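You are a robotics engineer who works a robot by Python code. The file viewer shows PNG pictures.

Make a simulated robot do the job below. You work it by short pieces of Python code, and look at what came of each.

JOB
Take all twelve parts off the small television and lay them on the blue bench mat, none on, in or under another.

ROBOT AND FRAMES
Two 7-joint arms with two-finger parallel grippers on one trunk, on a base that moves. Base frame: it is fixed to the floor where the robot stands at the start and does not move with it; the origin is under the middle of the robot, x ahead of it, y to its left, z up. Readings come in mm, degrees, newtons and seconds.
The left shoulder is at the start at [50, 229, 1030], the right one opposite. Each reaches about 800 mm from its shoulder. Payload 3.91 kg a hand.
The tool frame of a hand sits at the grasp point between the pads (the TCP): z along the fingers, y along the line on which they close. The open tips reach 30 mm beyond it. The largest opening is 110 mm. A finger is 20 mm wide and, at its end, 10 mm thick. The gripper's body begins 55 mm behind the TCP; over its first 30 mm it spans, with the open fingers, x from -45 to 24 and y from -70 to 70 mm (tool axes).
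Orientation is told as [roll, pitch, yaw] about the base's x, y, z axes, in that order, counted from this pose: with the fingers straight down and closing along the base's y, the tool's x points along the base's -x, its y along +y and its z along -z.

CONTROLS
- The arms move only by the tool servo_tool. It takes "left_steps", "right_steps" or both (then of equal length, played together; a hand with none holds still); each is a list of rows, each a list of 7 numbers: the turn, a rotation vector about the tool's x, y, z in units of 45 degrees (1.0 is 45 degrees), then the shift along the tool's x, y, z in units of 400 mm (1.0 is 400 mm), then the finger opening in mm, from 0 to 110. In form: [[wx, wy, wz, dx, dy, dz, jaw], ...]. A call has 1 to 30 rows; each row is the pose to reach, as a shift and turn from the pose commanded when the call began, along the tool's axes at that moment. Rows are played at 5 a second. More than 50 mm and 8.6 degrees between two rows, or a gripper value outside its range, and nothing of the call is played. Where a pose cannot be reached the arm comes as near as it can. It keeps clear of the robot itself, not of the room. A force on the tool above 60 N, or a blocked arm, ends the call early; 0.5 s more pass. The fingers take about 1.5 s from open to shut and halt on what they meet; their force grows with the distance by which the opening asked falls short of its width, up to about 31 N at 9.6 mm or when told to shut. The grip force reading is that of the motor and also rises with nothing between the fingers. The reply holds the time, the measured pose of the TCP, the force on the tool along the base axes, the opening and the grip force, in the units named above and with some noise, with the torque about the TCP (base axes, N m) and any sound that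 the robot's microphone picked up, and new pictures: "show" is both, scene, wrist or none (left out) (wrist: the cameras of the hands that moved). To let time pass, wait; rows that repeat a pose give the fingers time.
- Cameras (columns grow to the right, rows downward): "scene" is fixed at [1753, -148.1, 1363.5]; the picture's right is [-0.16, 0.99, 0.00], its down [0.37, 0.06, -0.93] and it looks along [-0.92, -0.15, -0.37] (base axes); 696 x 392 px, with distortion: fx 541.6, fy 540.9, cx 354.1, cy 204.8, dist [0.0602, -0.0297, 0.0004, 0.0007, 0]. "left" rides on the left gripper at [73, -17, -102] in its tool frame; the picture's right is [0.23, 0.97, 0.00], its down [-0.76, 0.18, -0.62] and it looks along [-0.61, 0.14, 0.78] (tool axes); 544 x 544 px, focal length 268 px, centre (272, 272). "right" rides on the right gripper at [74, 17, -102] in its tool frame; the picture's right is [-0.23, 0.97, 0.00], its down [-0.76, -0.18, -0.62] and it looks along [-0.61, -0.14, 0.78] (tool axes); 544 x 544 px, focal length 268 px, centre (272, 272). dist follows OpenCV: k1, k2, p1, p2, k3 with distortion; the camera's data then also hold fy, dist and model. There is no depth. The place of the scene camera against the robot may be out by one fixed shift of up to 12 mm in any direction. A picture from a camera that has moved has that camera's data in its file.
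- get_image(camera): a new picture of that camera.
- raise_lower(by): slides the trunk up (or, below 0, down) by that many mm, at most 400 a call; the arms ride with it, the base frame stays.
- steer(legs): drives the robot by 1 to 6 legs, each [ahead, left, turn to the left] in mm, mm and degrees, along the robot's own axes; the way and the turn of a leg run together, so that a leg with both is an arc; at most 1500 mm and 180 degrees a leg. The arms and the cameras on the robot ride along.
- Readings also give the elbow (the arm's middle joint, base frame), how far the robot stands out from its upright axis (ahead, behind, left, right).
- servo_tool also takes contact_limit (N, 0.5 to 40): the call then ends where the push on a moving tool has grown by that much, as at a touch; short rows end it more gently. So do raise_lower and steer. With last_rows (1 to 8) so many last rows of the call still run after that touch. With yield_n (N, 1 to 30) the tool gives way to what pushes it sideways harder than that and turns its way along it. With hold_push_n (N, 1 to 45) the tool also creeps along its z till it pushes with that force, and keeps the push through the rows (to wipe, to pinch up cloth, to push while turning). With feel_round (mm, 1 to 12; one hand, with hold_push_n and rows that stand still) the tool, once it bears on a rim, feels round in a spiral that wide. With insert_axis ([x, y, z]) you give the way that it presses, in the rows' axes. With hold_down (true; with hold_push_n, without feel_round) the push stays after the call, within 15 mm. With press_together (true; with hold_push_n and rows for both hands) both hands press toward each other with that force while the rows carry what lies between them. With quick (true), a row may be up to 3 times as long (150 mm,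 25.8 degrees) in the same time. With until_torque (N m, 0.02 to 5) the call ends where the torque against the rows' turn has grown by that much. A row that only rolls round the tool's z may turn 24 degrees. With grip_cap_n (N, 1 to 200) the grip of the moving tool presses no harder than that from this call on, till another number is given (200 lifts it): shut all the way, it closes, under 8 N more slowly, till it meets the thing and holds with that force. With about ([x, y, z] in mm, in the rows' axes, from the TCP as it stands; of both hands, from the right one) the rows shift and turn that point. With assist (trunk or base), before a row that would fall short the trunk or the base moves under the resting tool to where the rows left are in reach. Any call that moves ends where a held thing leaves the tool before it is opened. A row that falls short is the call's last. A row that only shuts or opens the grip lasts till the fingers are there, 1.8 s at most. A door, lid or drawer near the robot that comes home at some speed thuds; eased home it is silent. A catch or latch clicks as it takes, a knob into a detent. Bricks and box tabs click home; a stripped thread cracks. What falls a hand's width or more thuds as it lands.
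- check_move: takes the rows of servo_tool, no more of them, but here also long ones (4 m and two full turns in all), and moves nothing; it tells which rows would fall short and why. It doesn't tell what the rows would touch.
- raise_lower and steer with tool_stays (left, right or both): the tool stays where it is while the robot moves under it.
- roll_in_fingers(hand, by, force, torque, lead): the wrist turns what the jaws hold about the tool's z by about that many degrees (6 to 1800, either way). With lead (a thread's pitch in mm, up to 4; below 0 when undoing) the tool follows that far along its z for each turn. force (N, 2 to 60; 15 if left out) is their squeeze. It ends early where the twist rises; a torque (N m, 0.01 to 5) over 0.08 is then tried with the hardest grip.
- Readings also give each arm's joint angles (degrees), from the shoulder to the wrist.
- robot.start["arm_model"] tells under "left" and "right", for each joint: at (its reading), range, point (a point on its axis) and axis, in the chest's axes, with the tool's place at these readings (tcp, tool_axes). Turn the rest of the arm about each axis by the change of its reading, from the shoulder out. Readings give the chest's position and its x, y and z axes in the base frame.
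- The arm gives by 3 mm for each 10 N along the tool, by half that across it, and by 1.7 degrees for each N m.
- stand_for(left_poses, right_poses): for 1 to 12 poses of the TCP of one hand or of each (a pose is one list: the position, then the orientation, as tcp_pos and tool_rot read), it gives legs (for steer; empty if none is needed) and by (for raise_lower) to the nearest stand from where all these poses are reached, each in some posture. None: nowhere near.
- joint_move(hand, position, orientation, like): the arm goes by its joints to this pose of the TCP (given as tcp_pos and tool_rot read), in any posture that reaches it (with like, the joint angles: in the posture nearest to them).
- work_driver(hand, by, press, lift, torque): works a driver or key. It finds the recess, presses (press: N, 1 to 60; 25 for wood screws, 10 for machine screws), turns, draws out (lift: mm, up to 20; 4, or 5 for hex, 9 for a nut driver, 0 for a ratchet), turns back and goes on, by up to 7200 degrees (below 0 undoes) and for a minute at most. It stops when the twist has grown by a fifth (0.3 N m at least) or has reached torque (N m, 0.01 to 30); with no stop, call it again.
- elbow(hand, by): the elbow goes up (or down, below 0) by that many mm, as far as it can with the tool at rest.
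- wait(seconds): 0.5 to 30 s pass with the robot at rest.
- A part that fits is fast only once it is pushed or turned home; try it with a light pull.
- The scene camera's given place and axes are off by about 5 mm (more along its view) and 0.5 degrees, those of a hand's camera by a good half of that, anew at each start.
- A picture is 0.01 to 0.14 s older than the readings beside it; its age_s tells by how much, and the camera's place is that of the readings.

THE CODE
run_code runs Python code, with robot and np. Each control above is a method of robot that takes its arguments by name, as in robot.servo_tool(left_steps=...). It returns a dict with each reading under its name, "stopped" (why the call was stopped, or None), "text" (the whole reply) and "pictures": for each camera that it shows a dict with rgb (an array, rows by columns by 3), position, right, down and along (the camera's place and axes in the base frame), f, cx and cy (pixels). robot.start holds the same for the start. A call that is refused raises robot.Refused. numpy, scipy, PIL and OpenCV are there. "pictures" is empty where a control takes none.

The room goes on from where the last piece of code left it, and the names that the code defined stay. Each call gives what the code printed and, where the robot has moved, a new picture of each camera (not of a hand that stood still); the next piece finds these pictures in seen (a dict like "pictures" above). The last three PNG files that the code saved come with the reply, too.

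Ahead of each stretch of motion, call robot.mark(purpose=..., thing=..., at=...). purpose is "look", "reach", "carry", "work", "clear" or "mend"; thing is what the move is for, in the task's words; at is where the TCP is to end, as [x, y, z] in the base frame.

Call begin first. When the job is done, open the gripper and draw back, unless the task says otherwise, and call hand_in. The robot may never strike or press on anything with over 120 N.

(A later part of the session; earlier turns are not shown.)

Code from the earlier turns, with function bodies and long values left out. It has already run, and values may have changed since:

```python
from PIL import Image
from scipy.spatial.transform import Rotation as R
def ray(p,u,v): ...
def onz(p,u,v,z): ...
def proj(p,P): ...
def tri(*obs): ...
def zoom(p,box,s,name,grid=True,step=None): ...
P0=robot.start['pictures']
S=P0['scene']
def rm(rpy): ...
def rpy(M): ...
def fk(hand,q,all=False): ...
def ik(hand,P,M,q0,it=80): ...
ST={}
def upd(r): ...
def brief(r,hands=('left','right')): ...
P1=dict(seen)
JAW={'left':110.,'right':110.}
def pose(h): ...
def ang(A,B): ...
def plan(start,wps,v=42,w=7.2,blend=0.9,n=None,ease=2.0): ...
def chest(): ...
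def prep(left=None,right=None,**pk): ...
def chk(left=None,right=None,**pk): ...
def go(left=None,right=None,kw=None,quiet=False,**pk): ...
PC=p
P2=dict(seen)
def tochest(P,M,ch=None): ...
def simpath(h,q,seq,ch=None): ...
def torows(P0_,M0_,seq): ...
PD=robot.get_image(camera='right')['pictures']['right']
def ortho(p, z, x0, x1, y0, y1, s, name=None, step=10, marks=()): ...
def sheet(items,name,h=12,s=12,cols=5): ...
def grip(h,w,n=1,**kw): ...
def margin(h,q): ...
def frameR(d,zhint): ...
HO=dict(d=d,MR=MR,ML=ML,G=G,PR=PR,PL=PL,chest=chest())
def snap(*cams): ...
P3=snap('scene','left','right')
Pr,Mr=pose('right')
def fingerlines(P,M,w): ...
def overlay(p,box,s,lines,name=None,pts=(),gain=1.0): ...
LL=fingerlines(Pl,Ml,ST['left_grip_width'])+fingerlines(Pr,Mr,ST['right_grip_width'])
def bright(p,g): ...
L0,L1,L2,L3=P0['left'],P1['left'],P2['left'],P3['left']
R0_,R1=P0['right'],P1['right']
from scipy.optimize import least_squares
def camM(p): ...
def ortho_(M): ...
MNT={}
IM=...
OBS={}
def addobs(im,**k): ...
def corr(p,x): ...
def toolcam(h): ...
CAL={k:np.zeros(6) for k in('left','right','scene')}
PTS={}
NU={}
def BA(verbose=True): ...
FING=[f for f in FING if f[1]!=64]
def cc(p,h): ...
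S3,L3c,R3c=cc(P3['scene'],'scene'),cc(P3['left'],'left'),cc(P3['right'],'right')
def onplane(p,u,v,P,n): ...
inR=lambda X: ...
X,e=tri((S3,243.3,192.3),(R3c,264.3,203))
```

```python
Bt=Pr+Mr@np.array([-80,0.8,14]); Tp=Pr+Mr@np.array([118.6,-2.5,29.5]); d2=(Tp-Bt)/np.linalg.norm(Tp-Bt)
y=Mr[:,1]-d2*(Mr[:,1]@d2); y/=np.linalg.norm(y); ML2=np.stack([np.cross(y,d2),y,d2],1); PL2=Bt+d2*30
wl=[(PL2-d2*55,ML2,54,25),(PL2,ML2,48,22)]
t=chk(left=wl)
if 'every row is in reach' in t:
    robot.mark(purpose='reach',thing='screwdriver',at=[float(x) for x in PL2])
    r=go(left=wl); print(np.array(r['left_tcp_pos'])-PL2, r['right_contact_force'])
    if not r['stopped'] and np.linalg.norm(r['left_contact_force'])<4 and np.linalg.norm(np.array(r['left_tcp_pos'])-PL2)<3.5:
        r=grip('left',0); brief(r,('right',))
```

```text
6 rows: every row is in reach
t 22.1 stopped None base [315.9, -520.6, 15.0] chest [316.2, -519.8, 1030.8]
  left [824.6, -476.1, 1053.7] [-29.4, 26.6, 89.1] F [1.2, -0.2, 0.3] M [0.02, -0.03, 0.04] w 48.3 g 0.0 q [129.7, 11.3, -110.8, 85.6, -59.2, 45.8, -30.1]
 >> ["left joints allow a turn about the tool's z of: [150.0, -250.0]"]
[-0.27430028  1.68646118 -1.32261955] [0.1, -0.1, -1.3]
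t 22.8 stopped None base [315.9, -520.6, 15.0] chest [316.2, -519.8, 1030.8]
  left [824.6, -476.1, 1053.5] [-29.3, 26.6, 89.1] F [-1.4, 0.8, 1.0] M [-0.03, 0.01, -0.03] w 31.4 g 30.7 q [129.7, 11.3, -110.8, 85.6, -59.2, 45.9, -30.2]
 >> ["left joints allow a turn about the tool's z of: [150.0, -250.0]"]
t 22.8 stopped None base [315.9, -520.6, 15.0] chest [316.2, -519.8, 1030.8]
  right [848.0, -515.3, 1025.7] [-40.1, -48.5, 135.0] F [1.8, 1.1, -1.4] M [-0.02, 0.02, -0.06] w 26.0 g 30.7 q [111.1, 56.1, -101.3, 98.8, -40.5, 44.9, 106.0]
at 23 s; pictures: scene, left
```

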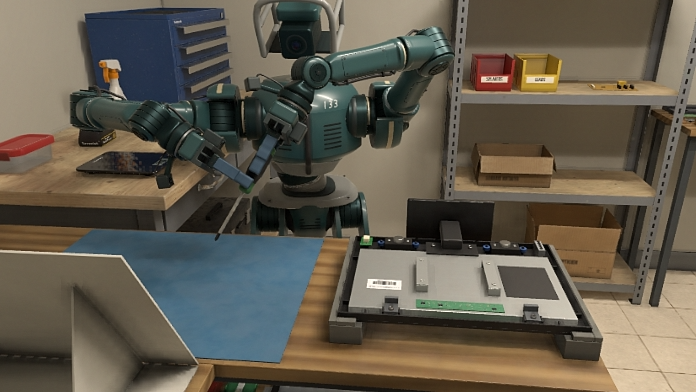

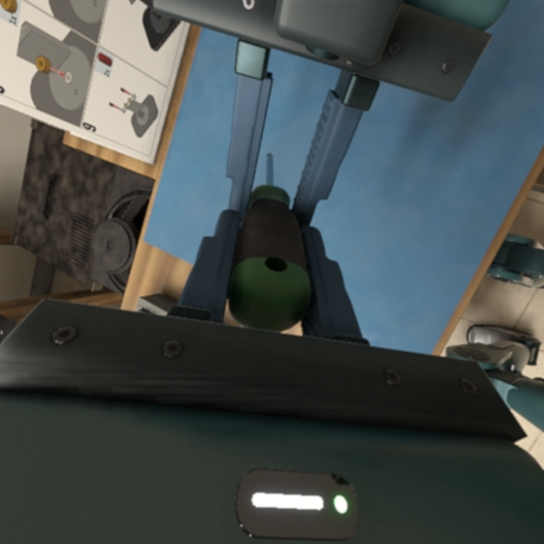

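```python
Sc=cc(S,'scene'); L0c,L1c,L2c=[corr(p,CAL['left']+NU[k]) for k,p in(('L0',L0),('L1',L1),('L2',L2))]
print('foot top R',tri((L1c,385,34),(L2c,374,121),(Sc,407.5,198.7)), 'foot bottom R',tri((L1c,348,42),(L2c,344,103)),tri((L1c,348,42),(L2c,344,103),(L0c,24,216)))
print('foot top L',onz(Sc,493.5,201,940), tri((Sc,493.5,201),(L2c,521,202)))
print('neck top far R',tri((L1c,393,172),(L2c,358.5,223),(Sc,441.3,239.5)),'far L',tri((L1c,423,177),(L2c,381.5,234),(Sc,461.5,240)),'near L',tri((L1c,476,75),(L2c,436.5,166),(Sc,458,221)))
print('plate',tri((L1c,353.7,175.5),(L2c,325.7,217),(Sc,425.7,252.7)),tri((L1c,370,132.5),(L2c,346.5,185),(Sc,425.5,241.5)))
print('clipR screw',tri((L1c,273.5,294),(L2c,230,304),(Sc,390.7,307)),'clipL screw',tri((L2c,341,337),(Sc,533,315.7)))
def chest_at(x,y,hd,z): return np.array([x,y,z],float),R.from_euler('z',hd,degrees=True).as_matrix()
qL=ST['left_joint angles']
for base in [(310,-330,-30),(310,-330,-40),(310,-290,-40)]:
    ch=chest_at(*base,1180); print(base)
    q,e=ik('left',np.array([480,150,20.]),rm([0,0,100]),qL,200)
    for nm,P in [('sR',(778,-151,1055)),('sL',(774,-79,1055)),('cL',(1003,12,1050)),('cR',(1015,-212,1050)),('cR',(1015,-212,905)),('mat',(760,-600,850)),('mat',(950,-450,850)),('cL',(1003,12,905)),('key',(750,55,895))]:
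        q,e=ik('left',*tochest(P,rm([0,0,90]),ch),q,200); print('  ',nm,q.round(),round(e,1))
```

```text
foot top R (array([ 691.8, -208. ,  938.7]), [0.7, 0.5, 0.7]) foot bottom R (array([ 693. , -210. ,  831.5]), [0.3, 0.3]) (array([ 691.3, -209.2,  823.7]), [1.4, 2.0, 3.4])
foot top L [683.1984722  -33.07757196 940.        ] (array([678.6, -31.8, 939.2]), [1.2, 1.2])
neck top far R (array([ 786.9, -133.4,  895.4]), [1.4, 0.8, 2.1]) far L (array([784.9, -96.7, 895.2]), [0.3, 0.3, 0.1]) near L (array([ 692.9, -102.1,  894.4]), [0.2, 0.4, 0.4])
plate (array([ 806.5, -163.7,  873.3]), [0.2, 0.2, 0.1]) (array([ 759.5, -166.1,  874.3]), [0.1, 0.4, 0.3])
clipR screw (array([1012. , -212.6,  877. ]), [0.2, 0.5, 0.4]) clipL screw (array([998.3,   7.3, 874.5]), [0.9, 0.9])
(310, -330, -30)
   sR [ 160.   92. -146.  125.  -83.  103.  -25.] 0.1
   sL [ 139.  106. -117.  124.  -88.  114.  -38.] 0.0
   cL [ 123.   70. -130.   53.  -77.   90.  -81.] 0.1
   cR [ 115.   49. -126.   58.  -67.   85.  -57.] 0.1
   cR [  98.   48. -127.   56.  -67.   68.  -58.] 0.1
   mat [  91.   -2. -124.   60.  -71.   62.   -4.] 0.0
   mat [  87.   17. -122.   44.  -67.   66.  -38.] 0.0
   cL [ 100.   69. -129.   51.  -68.   70.  -83.] 0.1
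   key [ 113.  127. -118.  114. -106.   87.  -69.] 0.0
(310, -330, -40)
   sR [ 128.  110. -105.  130.  -86.  114.  -27.] 0.0
   sL [114. 121. -90. 128. -87. 114. -43.] 0.1
   cL [110.  90. -97.  60. -97. 101. -81.] 0.0
   cR [ 106.   71. -101.   70.  -87.   96.  -52.] 0.1
   cR [  90.   70. -106.   68.  -84.   74.  -52.] 0.1
   mat [  83.   19. -106.   74.  -92.   71.    7.] 0.0
   mat [  82.   39. -105.   62.  -86.   70.  -27.] 0.2
   cL [  88.   89. -107.   59.  -80.   74.  -82.] 0.0
   key [  84.  137. -108.  115.  -95.   69.  -72.] 0.1
(310, -290, -40)
   sR [ 147.  105. -124.  131.  -85.  114.  -19.] 0.0
   sL [120. 115. -96. 130. -86. 114. -34.] 0.2
   cL [ 116.   89. -104.   65.  -94.  101.  -74.] 0.0
   cR [ 109.   66. -107.   68.  -83.   93.  -48.] 0.1
   cR [  93.   64. -112.   67.  -81.   73.  -49.] 0.1
   mat [  84.   10. -109.   62.  -85.   70.    2.] 0.0
   mat [  84.   31. -108.   53.  -81.   69.  -29.] 0.2
   cL [  94.   88. -111.   64.  -82.   74.  -75.] 0.0
   key [  90.  136. -109.  120. -100.   74.  -64.] 0.1
at 23 s; pictures: none, as the robot has not moved
```

```python
def play(h,seq,**kw):
    r=upd(robot.servo_tool(**{h+'_steps':[[float(x) for x in r] for r in torows(*pose(h),seq)]},**kw)); JAW[h]=seq[-1][2]; brief(r,(h,))
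    extra=[l for l in r['text'].split('\n') if not l.startswith(('t:','left_','right_','trunk travel','robot x','stands out','chest'))]
    if extra: print(' >>',extra)
    return r
HO['rel']=(pose('left'),pose('right'))
Pr,Mr=pose('right')
seq=[(Pr,Mr,52.)]+plan((Pr,Mr,52.),[(Pr-Mr[:,2]*110,Mr,60)])
robot.mark(purpose='clear',thing='screwdriver',at=[float(x) for x in seq[-1][0]])
r=play('right',seq); brief(r,('left',))
P4=snap('scene','left','right'); ST4=dict(ST)
if not r['stopped'] and r['left_grip_width']>28:
    robot.mark(purpose='carry',thing='screwdriver',at=[778,-151,1070])
    r=upd(robot.raise_lower(by=190)); brief(r)
zoom(P4['scene'],(190,130,300,250),8,'z1.png')
zoom(P4['left'],(230,130,320,230),9,'z2.png')
zoom(P4['right'],(140,0,400,300),3,'z3.png')
```

```text
t 24.9 stopped None base [315.9, -520.6, 15.0] chest [316.2, -519.8, 1030.8]
  right [842.0, -611.7, 1083.1] [-40.2, -48.5, 134.8] F [-0.5, 0.5, 0.1] M [0.01, 0.02, 0.0] w 60.0 g 0.0 q [116.5, 67.5, -96.9, 96.4, -37.3, 61.4, 104.1]
 >> ["right joints allow a turn about the tool's z of: [90.0, -290.0]"]
t 24.9 stopped None base [315.9, -520.6, 15.0] chest [316.2, -519.8, 1030.8]
  left [825.0, -475.9, 1053.4] [-29.4, 26.5, 89.0] F [0.4, -0.8, 0.1] M [0.04, 0.05, -0.01] w 31.5 g 30.7 q [129.7, 11.3, -110.8, 85.5, -59.2, 45.9, -30.2]
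t 27.8 stopped None base [316.0, -520.6, 15.0] chest [316.3, -519.0, 1218.8]
  left [825.5, -474.9, 1244.5] [-29.4, 26.5, 89.0] F [-0.5, 0.0, -1.6] M [0.01, 0.01, 0.03] w 31.5 g 30.8 q [129.8, 11.3, -110.7, 85.4, -59.0, 46.1, -30.2]
  right [841.5, -611.8, 1271.7] [-40.2, -48.5, 134.8] F [1.4, -0.3, -0.5] M [0.05, 0.0, 0.03] w 60.0 g 0.0 q [117.7, 67.3, -98.2, 96.3, -36.7, 61.2, 103.8]
at 28 s; pictures: scene, right, left, z1.png, z2.png, z3.png
```

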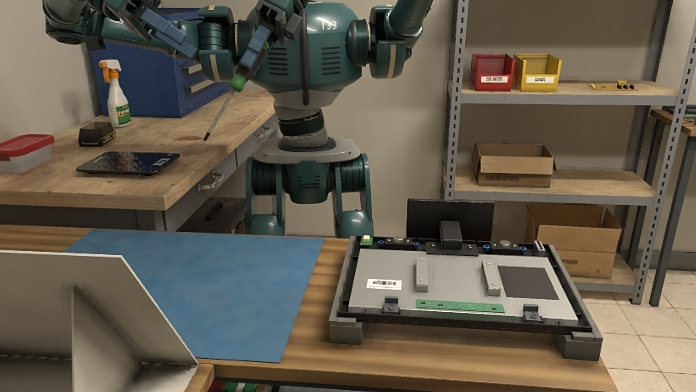

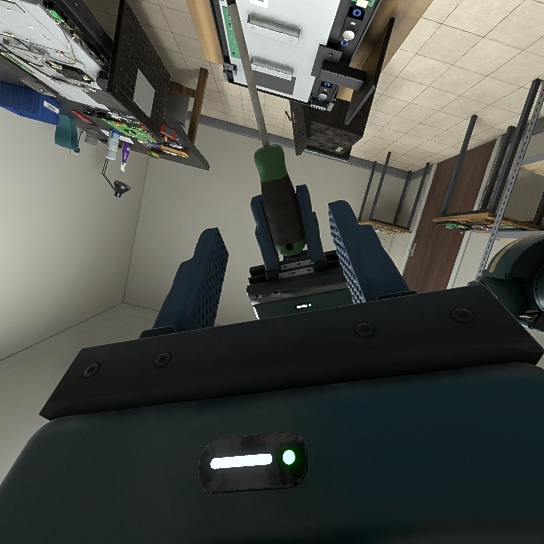

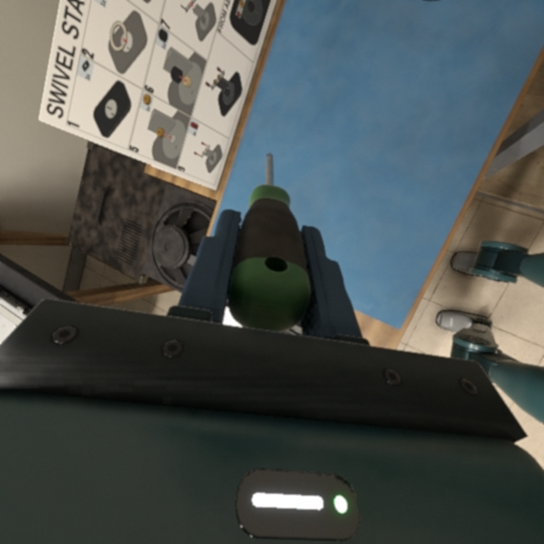

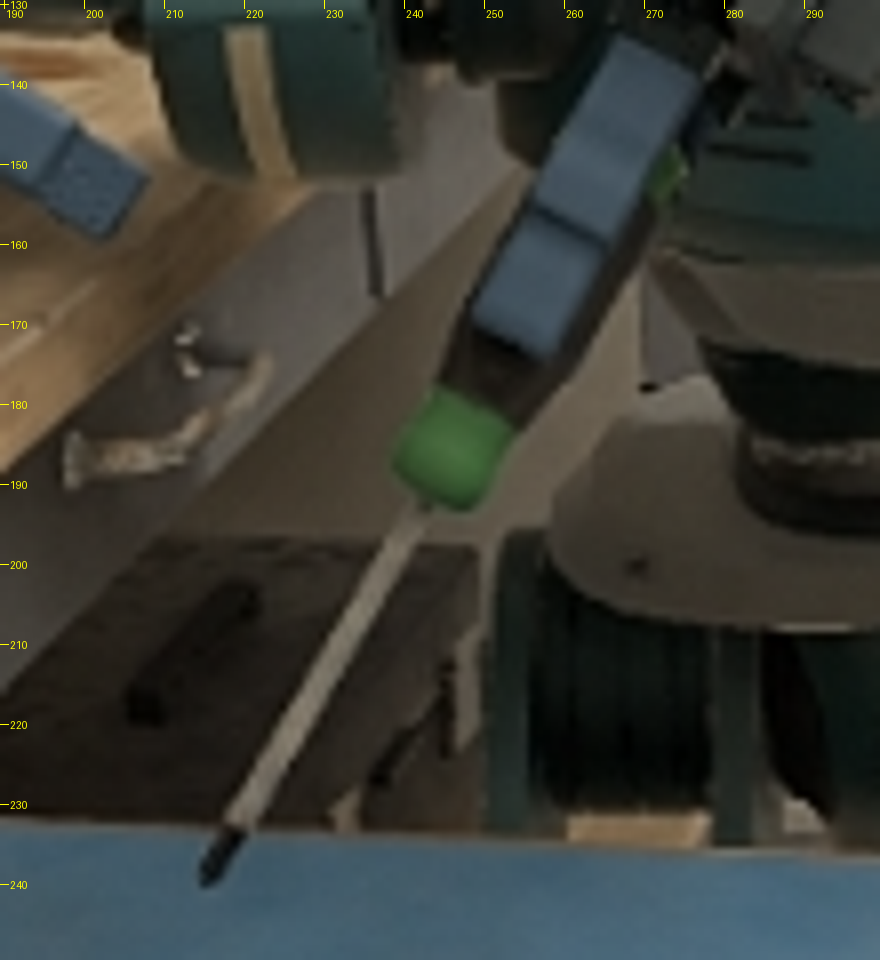

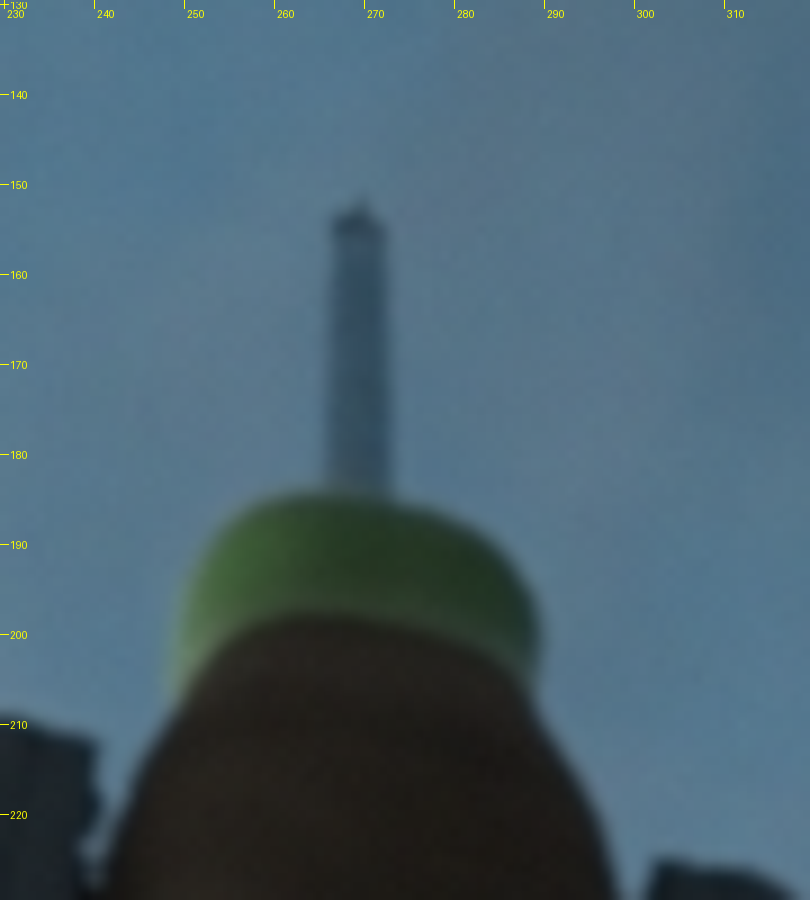

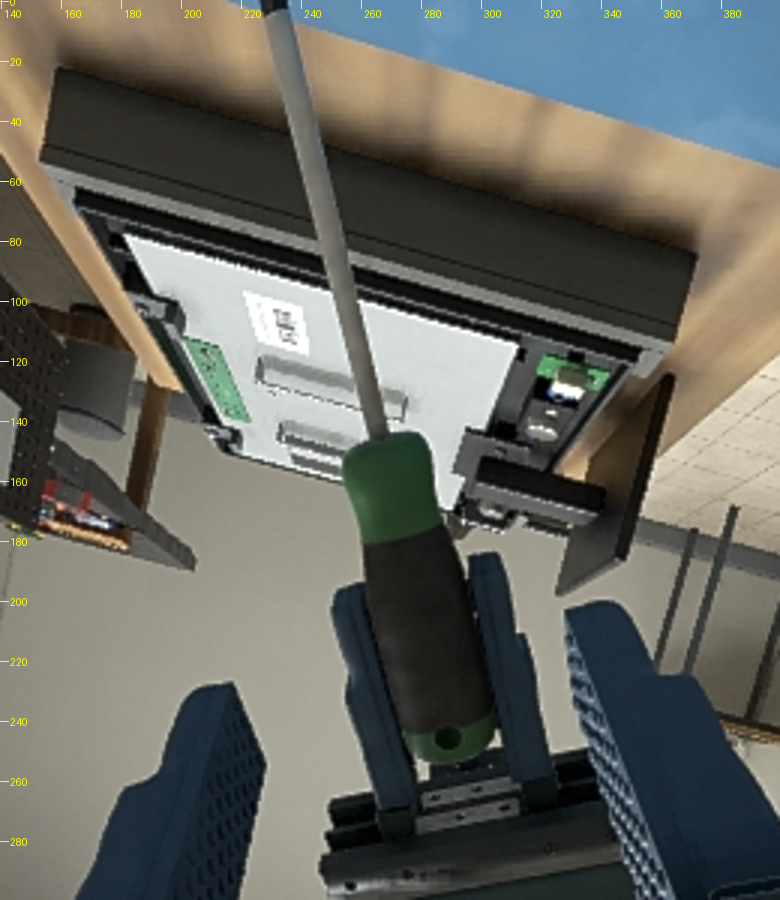

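```python
P,M=np.array(ST4['left_tcp_pos']),rm(ST4['left_tool_rot']); inL=lambda X:(M.T@(np.array(X)-P)).round(1)
X,e=tri((cc(P4['scene'],'scene'),214.8,240),(cc(P4['left'],'left'),269.4,152.8)); print('tip',inL(X),e); TIP=inL(X)
X,e=tri((cc(P4['scene'],'scene'),218.7,232.7),(cc(P4['right'],'right'),231.5,3.5)); print('black start',inL(X),e)
X,e=tri((cc(P4['scene'],'scene'),242.7,192),(cc(P4['right'],'right'),266,145)); print('root',inL(X),e)
def leg_to(x,y,hd):
    x0,y0,h0=ST['robot x, y, heading']; dl=np.radians(hd-h0)
    V=np.eye(2) if abs(dl)<1e-6 else np.array([[np.sin(dl),-(1-np.cos(dl))],[1-np.cos(dl),np.sin(dl)]])/dl
    c_,s_=np.cos(np.radians(h0)),np.sin(np.radians(h0)); a,l=np.linalg.solve(np.array([[c_,-s_],[s_,c_]])@V,[x-x0,y-y0])
    return [float(a),float(l),float(hd-h0)]
lg=leg_to(305,-340,-28); print(lg)
r=upd(robot.steer(legs=[lg])); brief(r); print(r['stands out'])
```

```text
tip [  2.6  -1.  170.2] [0.5, 0.5]
black start [  3.6  -0.2 155.8] [0.4, 0.4]
root [ 1.1 -0.3 69.2] [0.2, 0.2]
[-32.122356043938325, 182.44547060477052, -43.0]
t 30.3 stopped None base [303.2, -338.0, -28.3] chest [305.1, -338.9, 1219.3]
  left [705.4, -653.6, 1243.5] [-29.9, 26.3, 45.7] F [0.0, -0.5, 0.0] M [0.03, 0.01, -0.01] w 31.5 g 31.2 q [130.1, 11.2, -110.9, 85.7, -59.3, 45.8, -29.9]
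  right [625.5, -765.4, 1271.9] [-40.1, -48.6, 91.7] F [0.0, 0.0, -1.4] M [0.03, 0.0, 0.03] w 60.0 g 0.0 q [117.8, 67.3, -98.2, 96.3, -36.7, 61.2, 103.9]
[539.0, 295.0, 337.0, 570.0]
at 30 s; pictures: scene, right, left
```

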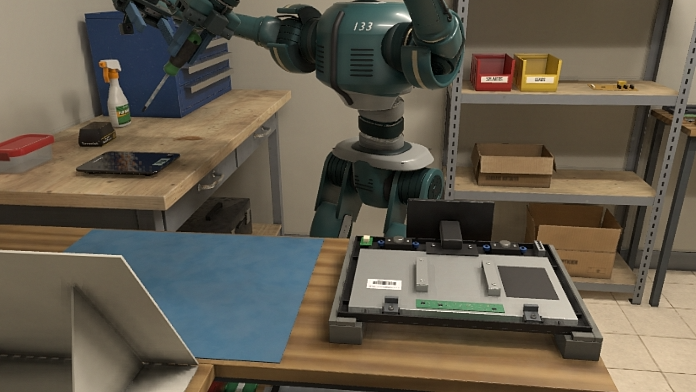

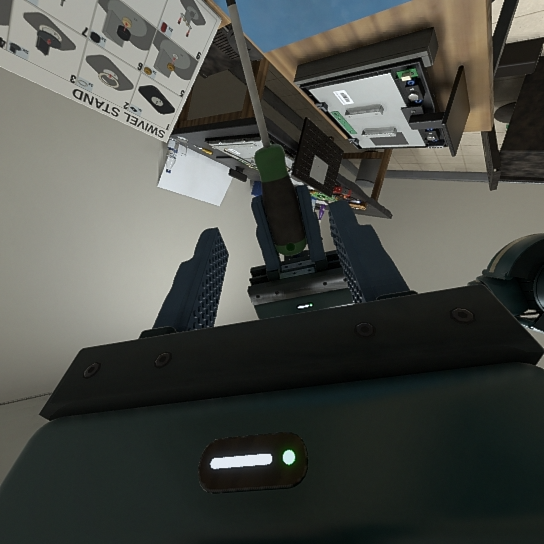

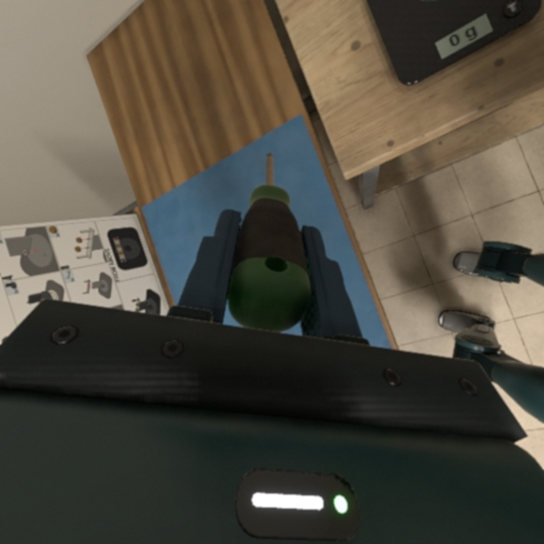

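```python
TIP=np.array([2.9,-0.7,170.2])
def tcp_for(tipP,M): return np.array(tipP,float)-M@TIP
M1=rm([0,0,50]); sR=np.array([778.6,-150.9,878.3])
wl=[(tcp_for(sR+[0,-45,75],M1),M1,0),(tcp_for(sR+[0,0,25],M1),M1,0,28)]
t=chk(left=wl)
if 'every row is in reach' in t:
    robot.mark(purpose='carry',thing='screwdriver',at=[float(x) for x in tcp_for(sR+[0,0,6],M1)])
    r=go(left=wl)
    P5=snap('left','scene')
    L=cc(P5['left'],'left'); Pl,Ml=pose('left'); tip=Pl+Ml@TIP; print(tip.round(1),proj(L,tip),proj(L,sR))
    overlay(L,(220,90,330,200),10,[],'z1.png',pts=[sR])
    overlay(cc(P5['scene'],'scene'),(400,190,480,270),12,[],'z2.png',pts=[sR,tip])
```

```text
16 rows: every row is in reach
t 33.8 stopped None base [303.2, -337.7, -28.3] chest [306.5, -338.2, 1220.1]
  left [779.6, -148.9, 1074.3] [0.1, 0.0, 49.8] F [0.7, 0.1, -0.3] M [-0.04, 0.02, -0.01] w 31.5 g 31.2 q [136.1, 89.6, -127.2, 123.3, -84.8, 97.3, -67.9]
 >> ["left joints allow a turn about the tool's z of: [100.0, -240.0]"]
[ 778.  -151.4  904.1] [268.37732186 154.81289943] [268.34588902 148.28305278]
at 34 s; pictures: scene, left, z1.png, z2.png
```

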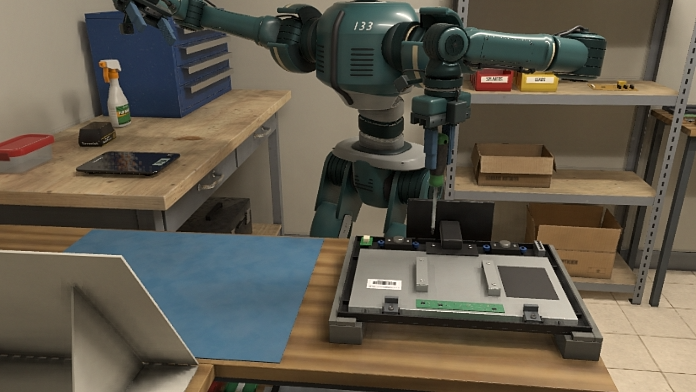

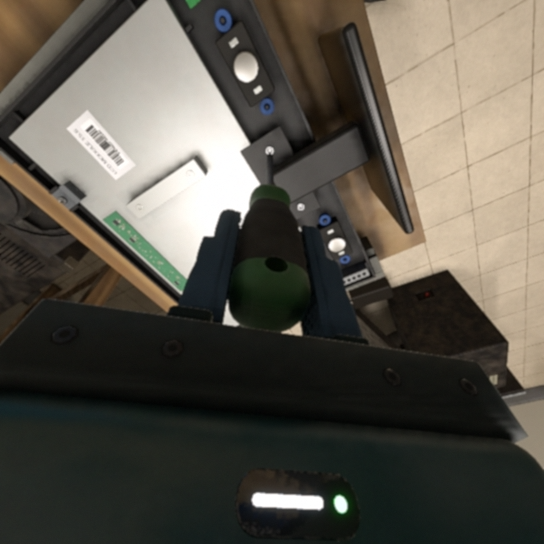

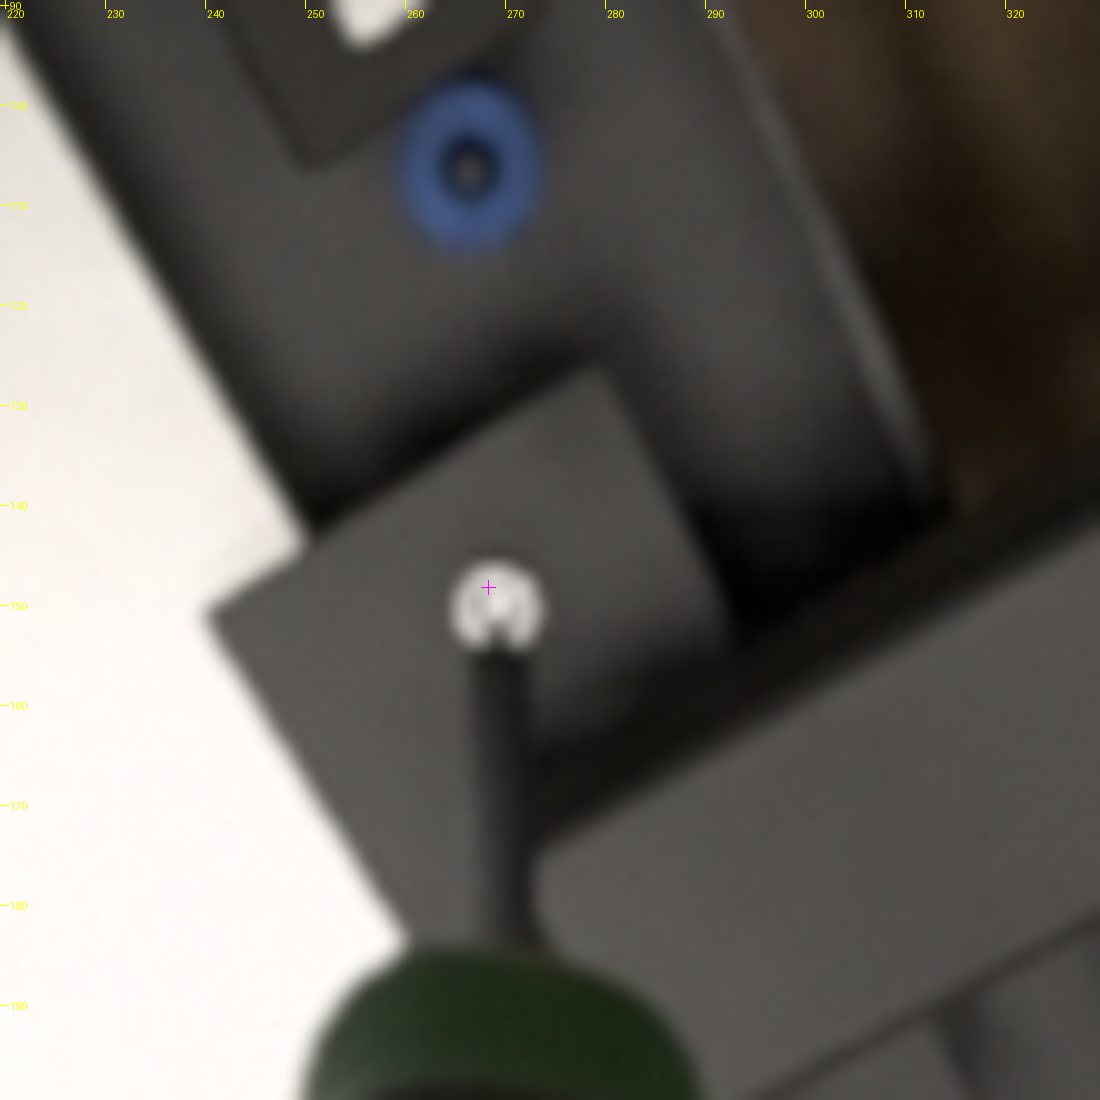

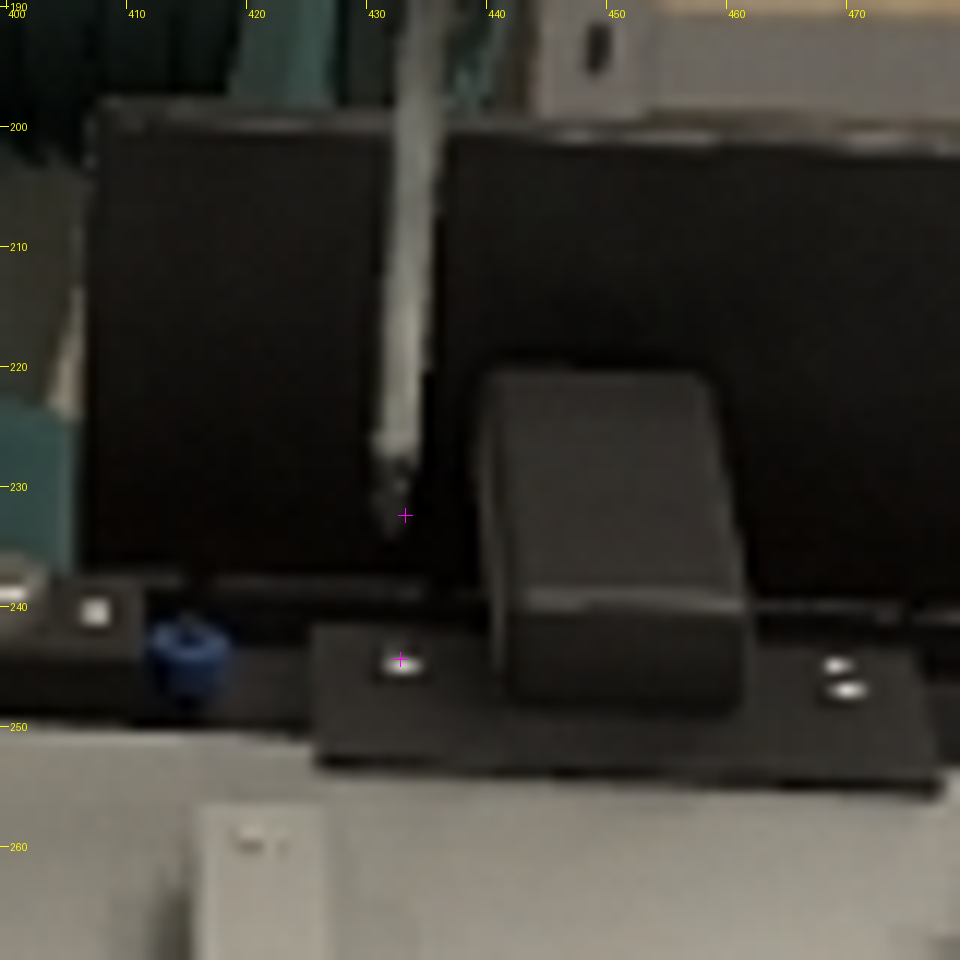

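```python
ps=[robot.get_image(camera='left') for _ in range(6)]
print(ps[0].keys())
for r_ in ps:
    p=r_['pictures']['left']; print(p['position'],p['along'],r_.get('left_tcp_pos'),r_.get('left_tool_rot'))
def avgpic(cam,n=5):
    ps=[robot.get_image(camera=cam)['pictures'][cam] for _ in range(n)]
    q=dict(ps[0]); q['rgb']=np.mean([p['rgb'] for p in ps],0).round().astype(np.uint8)
    q['position']=np.mean([p['position'] for p in ps],0); M=ortho_(np.mean([camM(p) for p in ps],0)); q['right'],q['down'],q['along']=M.T; return q
A5=avgpic('left'); L=cc(A5,'left'); Pl,Ml=pose('left')
print('mount now',Ml.T@(A5['position']-Pl))
Xt=onplane(L,269.4,152.8,Pl+Ml[:,2]*170.5,Ml[:,2]); print('tip',Xt.round(1),(Ml.T@(Xt-Pl)).round(1))
print('tip tri',tri((L,269.4,152.8),(Sc,432.1,233.8)))
print('screw',onz(L,269.2,150.2,878).round(1), tri((L,269.2,150.2),(Sc,433,244.6)))
zoom(A5,(0,0,440,320),3,'z1.png')
```

```text
dict_keys(['stopped', 'text', 'taken', 'pictures'])
[ 744.3 -216.4 1175. ] [ 0.2812  0.5561 -0.7821] None None
[ 744.3 -216.4 1175. ] [ 0.2812  0.5561 -0.7821] None None
[ 744.3 -216.4 1175. ] [ 0.2812  0.5561 -0.7821] None None
[ 744.3 -216.4 1175. ] [ 0.2812  0.5561 -0.7821] None None
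[ 744.3 -216.4 1175. ] [ 0.2812  0.5561 -0.7821] None None
[ 744.3 -216.4 1175. ] [ 0.2812  0.5561 -0.7821] None None
mount now [  74.34088831  -16.43061425 -100.72883024]
tip [ 776.4 -152.5  903.8] [  4.8  -0.2 170.5]
tip tri (array([ 776.8, -152.7,  900.9]), [0.9, 0.9])
screw [ 778.7 -148.8  878. ] (array([ 778.8, -149.8,  878.3]), [0.9, 0.9])
at 34 s; pictures: z1.png
```

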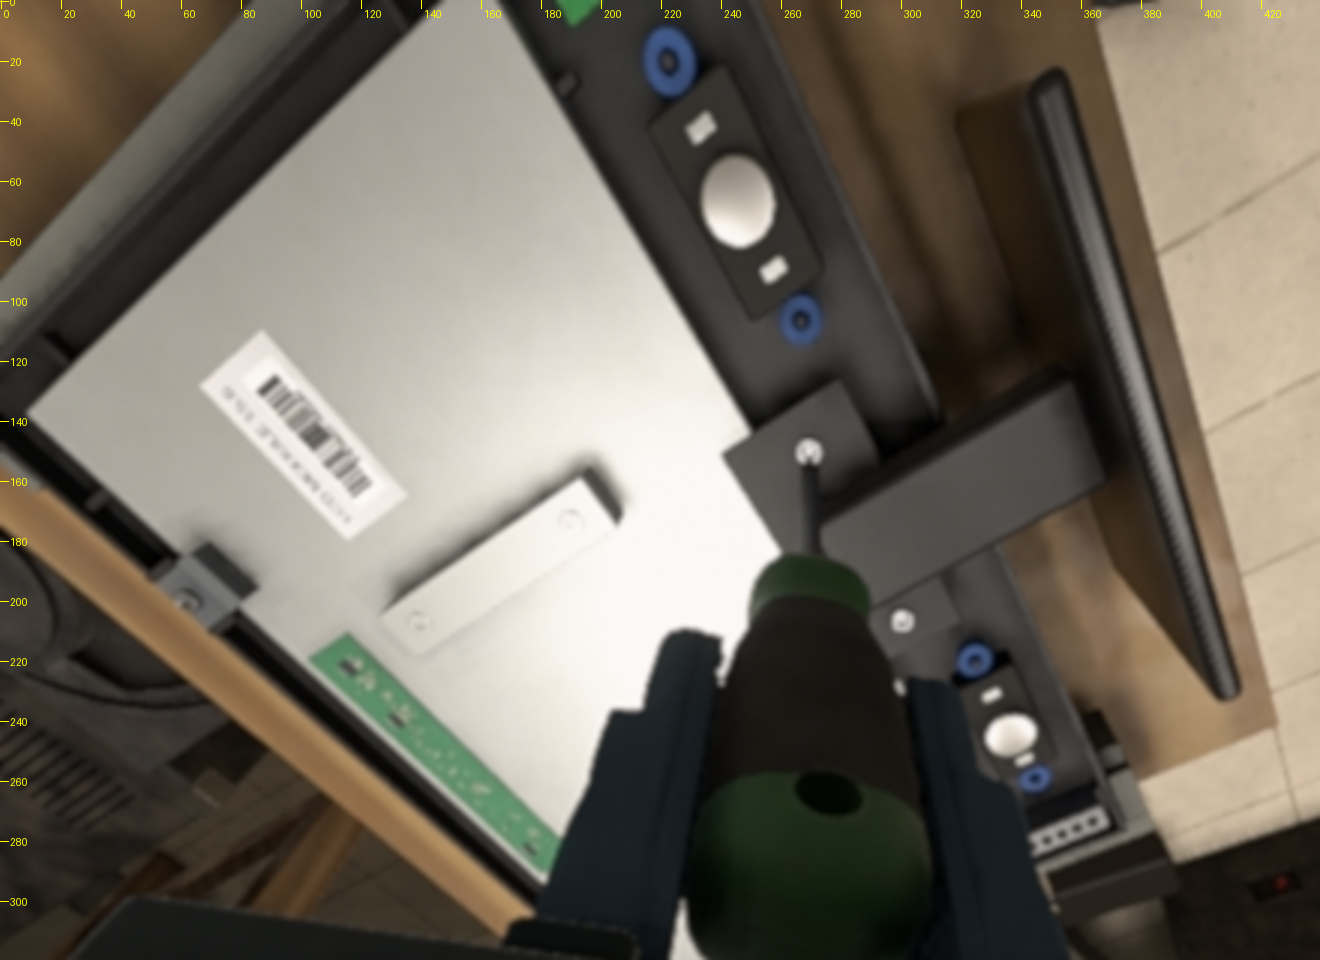

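```python
def rel(h,dP,jaw=None,v=20,**kw):
    P,M=pose(h); return play(h,plan((P,M,JAW[h]),[(P+np.array(dP,float),M,jaw,v)],ease=1.0),**kw)
r=rel('left',[2.1,3.2,-17])
A6=avgpic('left',3); S6=avgpic('scene',3); L=cc(A6,'left'); Pl,Ml=pose('left')
Xt=onplane(L,269.4,152.8,L['position']+Ml[:,2]*271.5,Ml[:,2]); print(Xt.round(1)); 
overlay(L,(245,125,295,175),16,[],'z1.png',pts=[[Xt[0],Xt[1],878]])
overlay(cc(S6,'scene'),(410,210,460,260),16,[],'z2.png',pts=[Xt],gain=2);
```

```text
t 34.5 stopped None base [303.2, -337.7, -28.3] chest [306.5, -338.2, 1220.1]
  left [782.2, -147.6, 1056.7] [0.1, 0.1, 49.8] F [0.6, -0.5, -0.2] M [-0.03, 0.05, 0.02] w 31.5 g 30.8 q [134.0, 90.3, -128.2, 123.0, -86.9, 95.1, -69.0]
 >> ["left joints allow a turn about the tool's z of: [100.0, -240.0]"]
[ 780.5 -149.4  884.5]
at 35 s; pictures: scene, left, z1.png, z2.png
```

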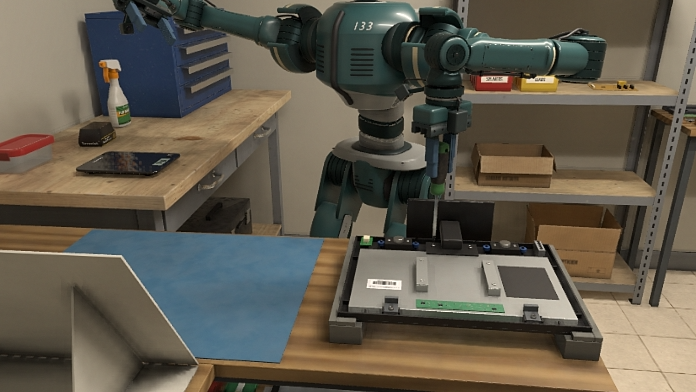

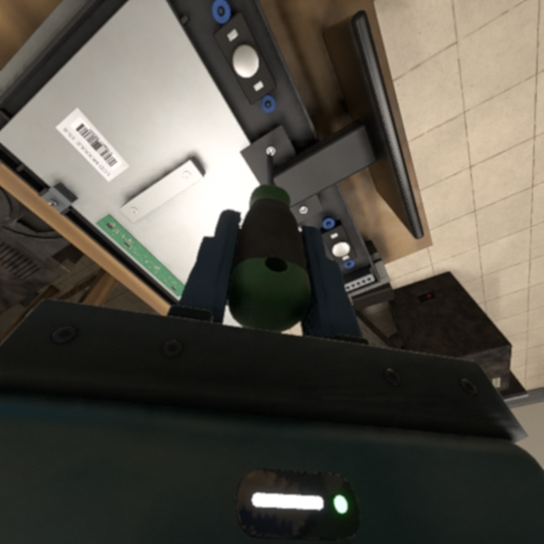

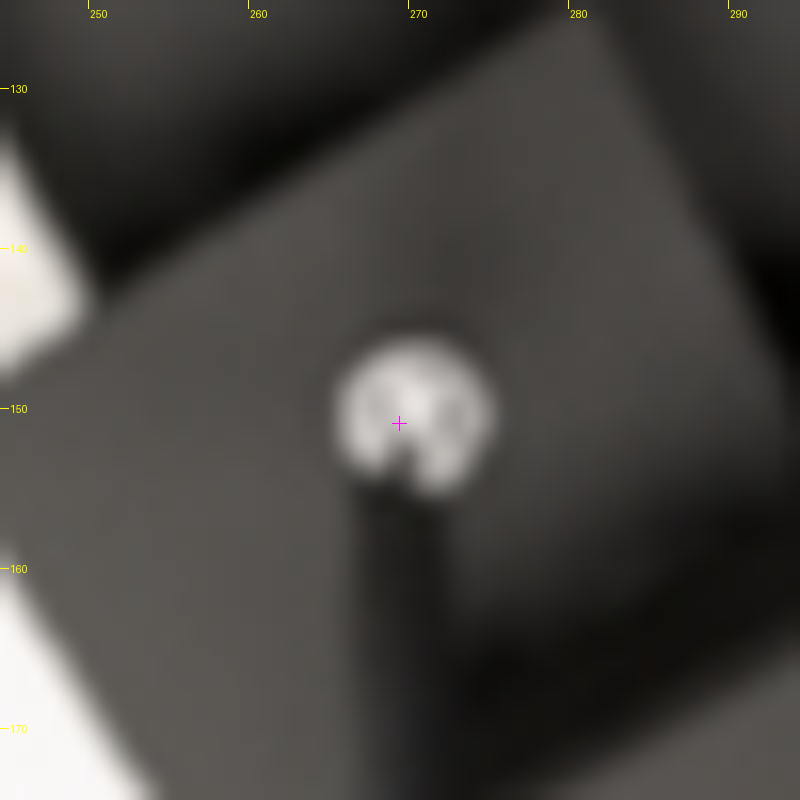

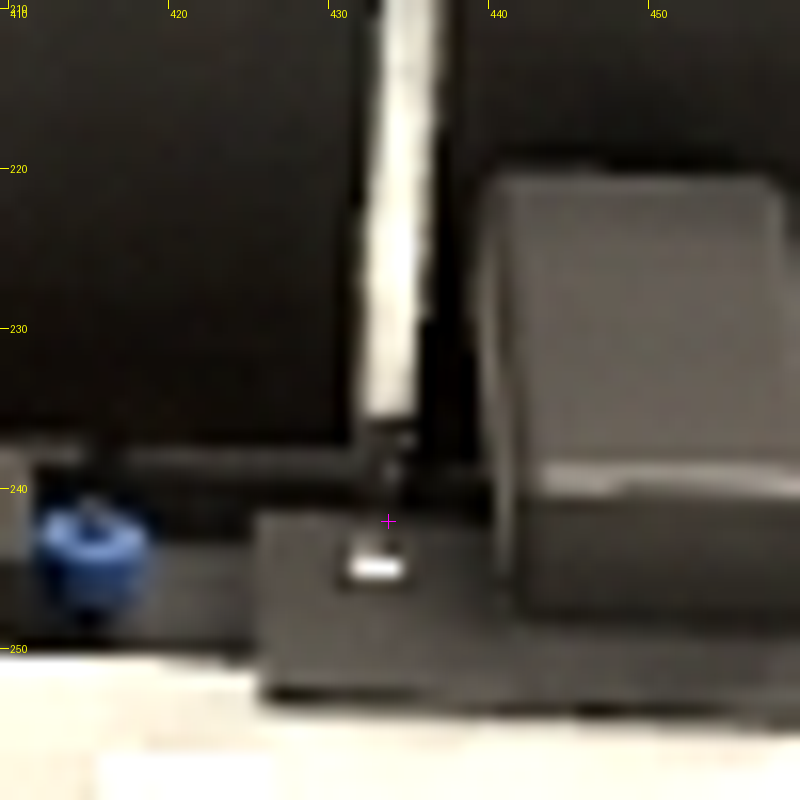

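```python
robot.mark(purpose='work',thing='stand screw (right)',at=[782,-148,1052])
r=upd(robot.work_driver(hand='left',by=-1800,press=14,lift=4)); print(r['text'])
```

```text
t: 87.6
left_tcp_pos: [777.3, -150.1, 1055.6]
left_tool_rot: [0.0, -0.8, -120.0]
left_contact_force: [1.2, -0.6, -0.7]
left_moment: [0.03, 0.0, 0.03]
left_grip_width: 31.3
left_grasp_force: 30.3
left_joint angles: [60.2, 90.7, -54.9, 123.8, -86.1, 93.7, 121.6]
left_elbow: [621.0, 106.9, 1226.6]
right_tcp_pos: [625.9, -764.4, 1272.0]
right_tool_rot: [-40.1, -48.6, 91.7]
right_contact_force: [0.4, -0.1, -0.1]
right_moment: [-0.02, -0.02, -0.02]
right_grip_width: 60.0
right_grasp_force: 0.1
right_joint angles: [117.7, 67.3, -98.2, 96.3, -36.7, 61.2, 103.8]
right_elbow: [220.8, -865.9, 1280.7]
trunk travel left (down, up): [-440.0, 63.0]
robot x, y, heading: [303.2, -337.7, -28.3]
stands out: [532.0, 295.0, 601.0, 569.0]
chest position: [306.4, -338.3, 1220.1]
chest axes: [[0.8811, -0.4729, 0.0], [0.4729, 0.8811, 0.0], [0.0, 0.0, 1.0]]
turned: -708.0
at 88 s; pictures: scene, left
```

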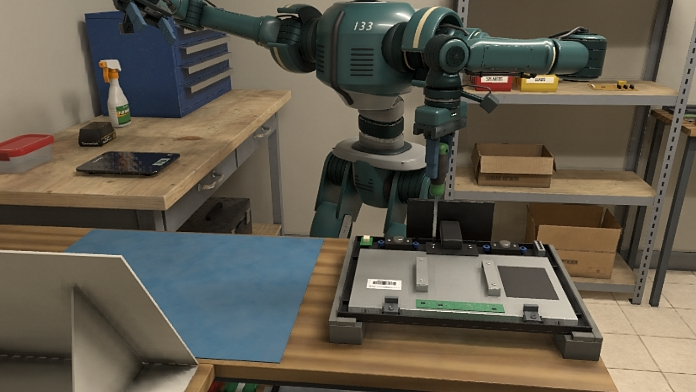

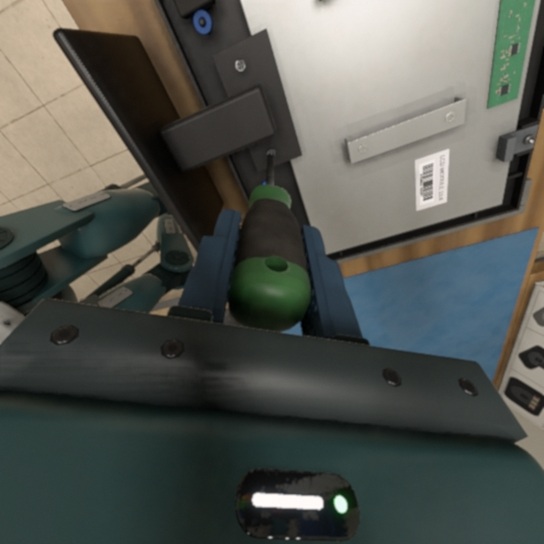

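```python
def look2(center,name='z1.png',hl=22,hs=16,extra=()):
    A=avgpic('left',3); Sx=avgpic('scene',6); L=cc(A,'left'); Sq=cc(Sx,'scene')
    Pl,Ml=pose('left'); Xt=onplane(L,*TIPUV,L['position']+Ml[:,2]*271.5,Ml[:,2]); print('tip',Xt.round(1))
    u,v=proj(L,center).round().astype(int); a=overlay(L,(u-hl,v-hl,u+hl,v+hl),700/(2*hl),[],pts=[[Xt[0],Xt[1],center[2]]],gain=1.3)
    u,v=proj(Sq,center).round().astype(int); b=overlay(Sq,(u-hs,v-hs,u+hs,v+hs),700/(2*hs),[],pts=[Xt,*extra],gain=1.8)
    im=Image.new('RGB',(1400,700)); im.paste(a,(0,0)); im.paste(b,(700,0)); im.save(name); return L,Sq,Xt
TIPUV=(269.4,152.8)
L,Sq,Xt=look2(sR); A7=L
zoom(L,(150,0,544,260),4,'z2.png')
```

```text
tip [ 778.3 -149.   882.8]
at 88 s; pictures: z1.png, z2.png
```

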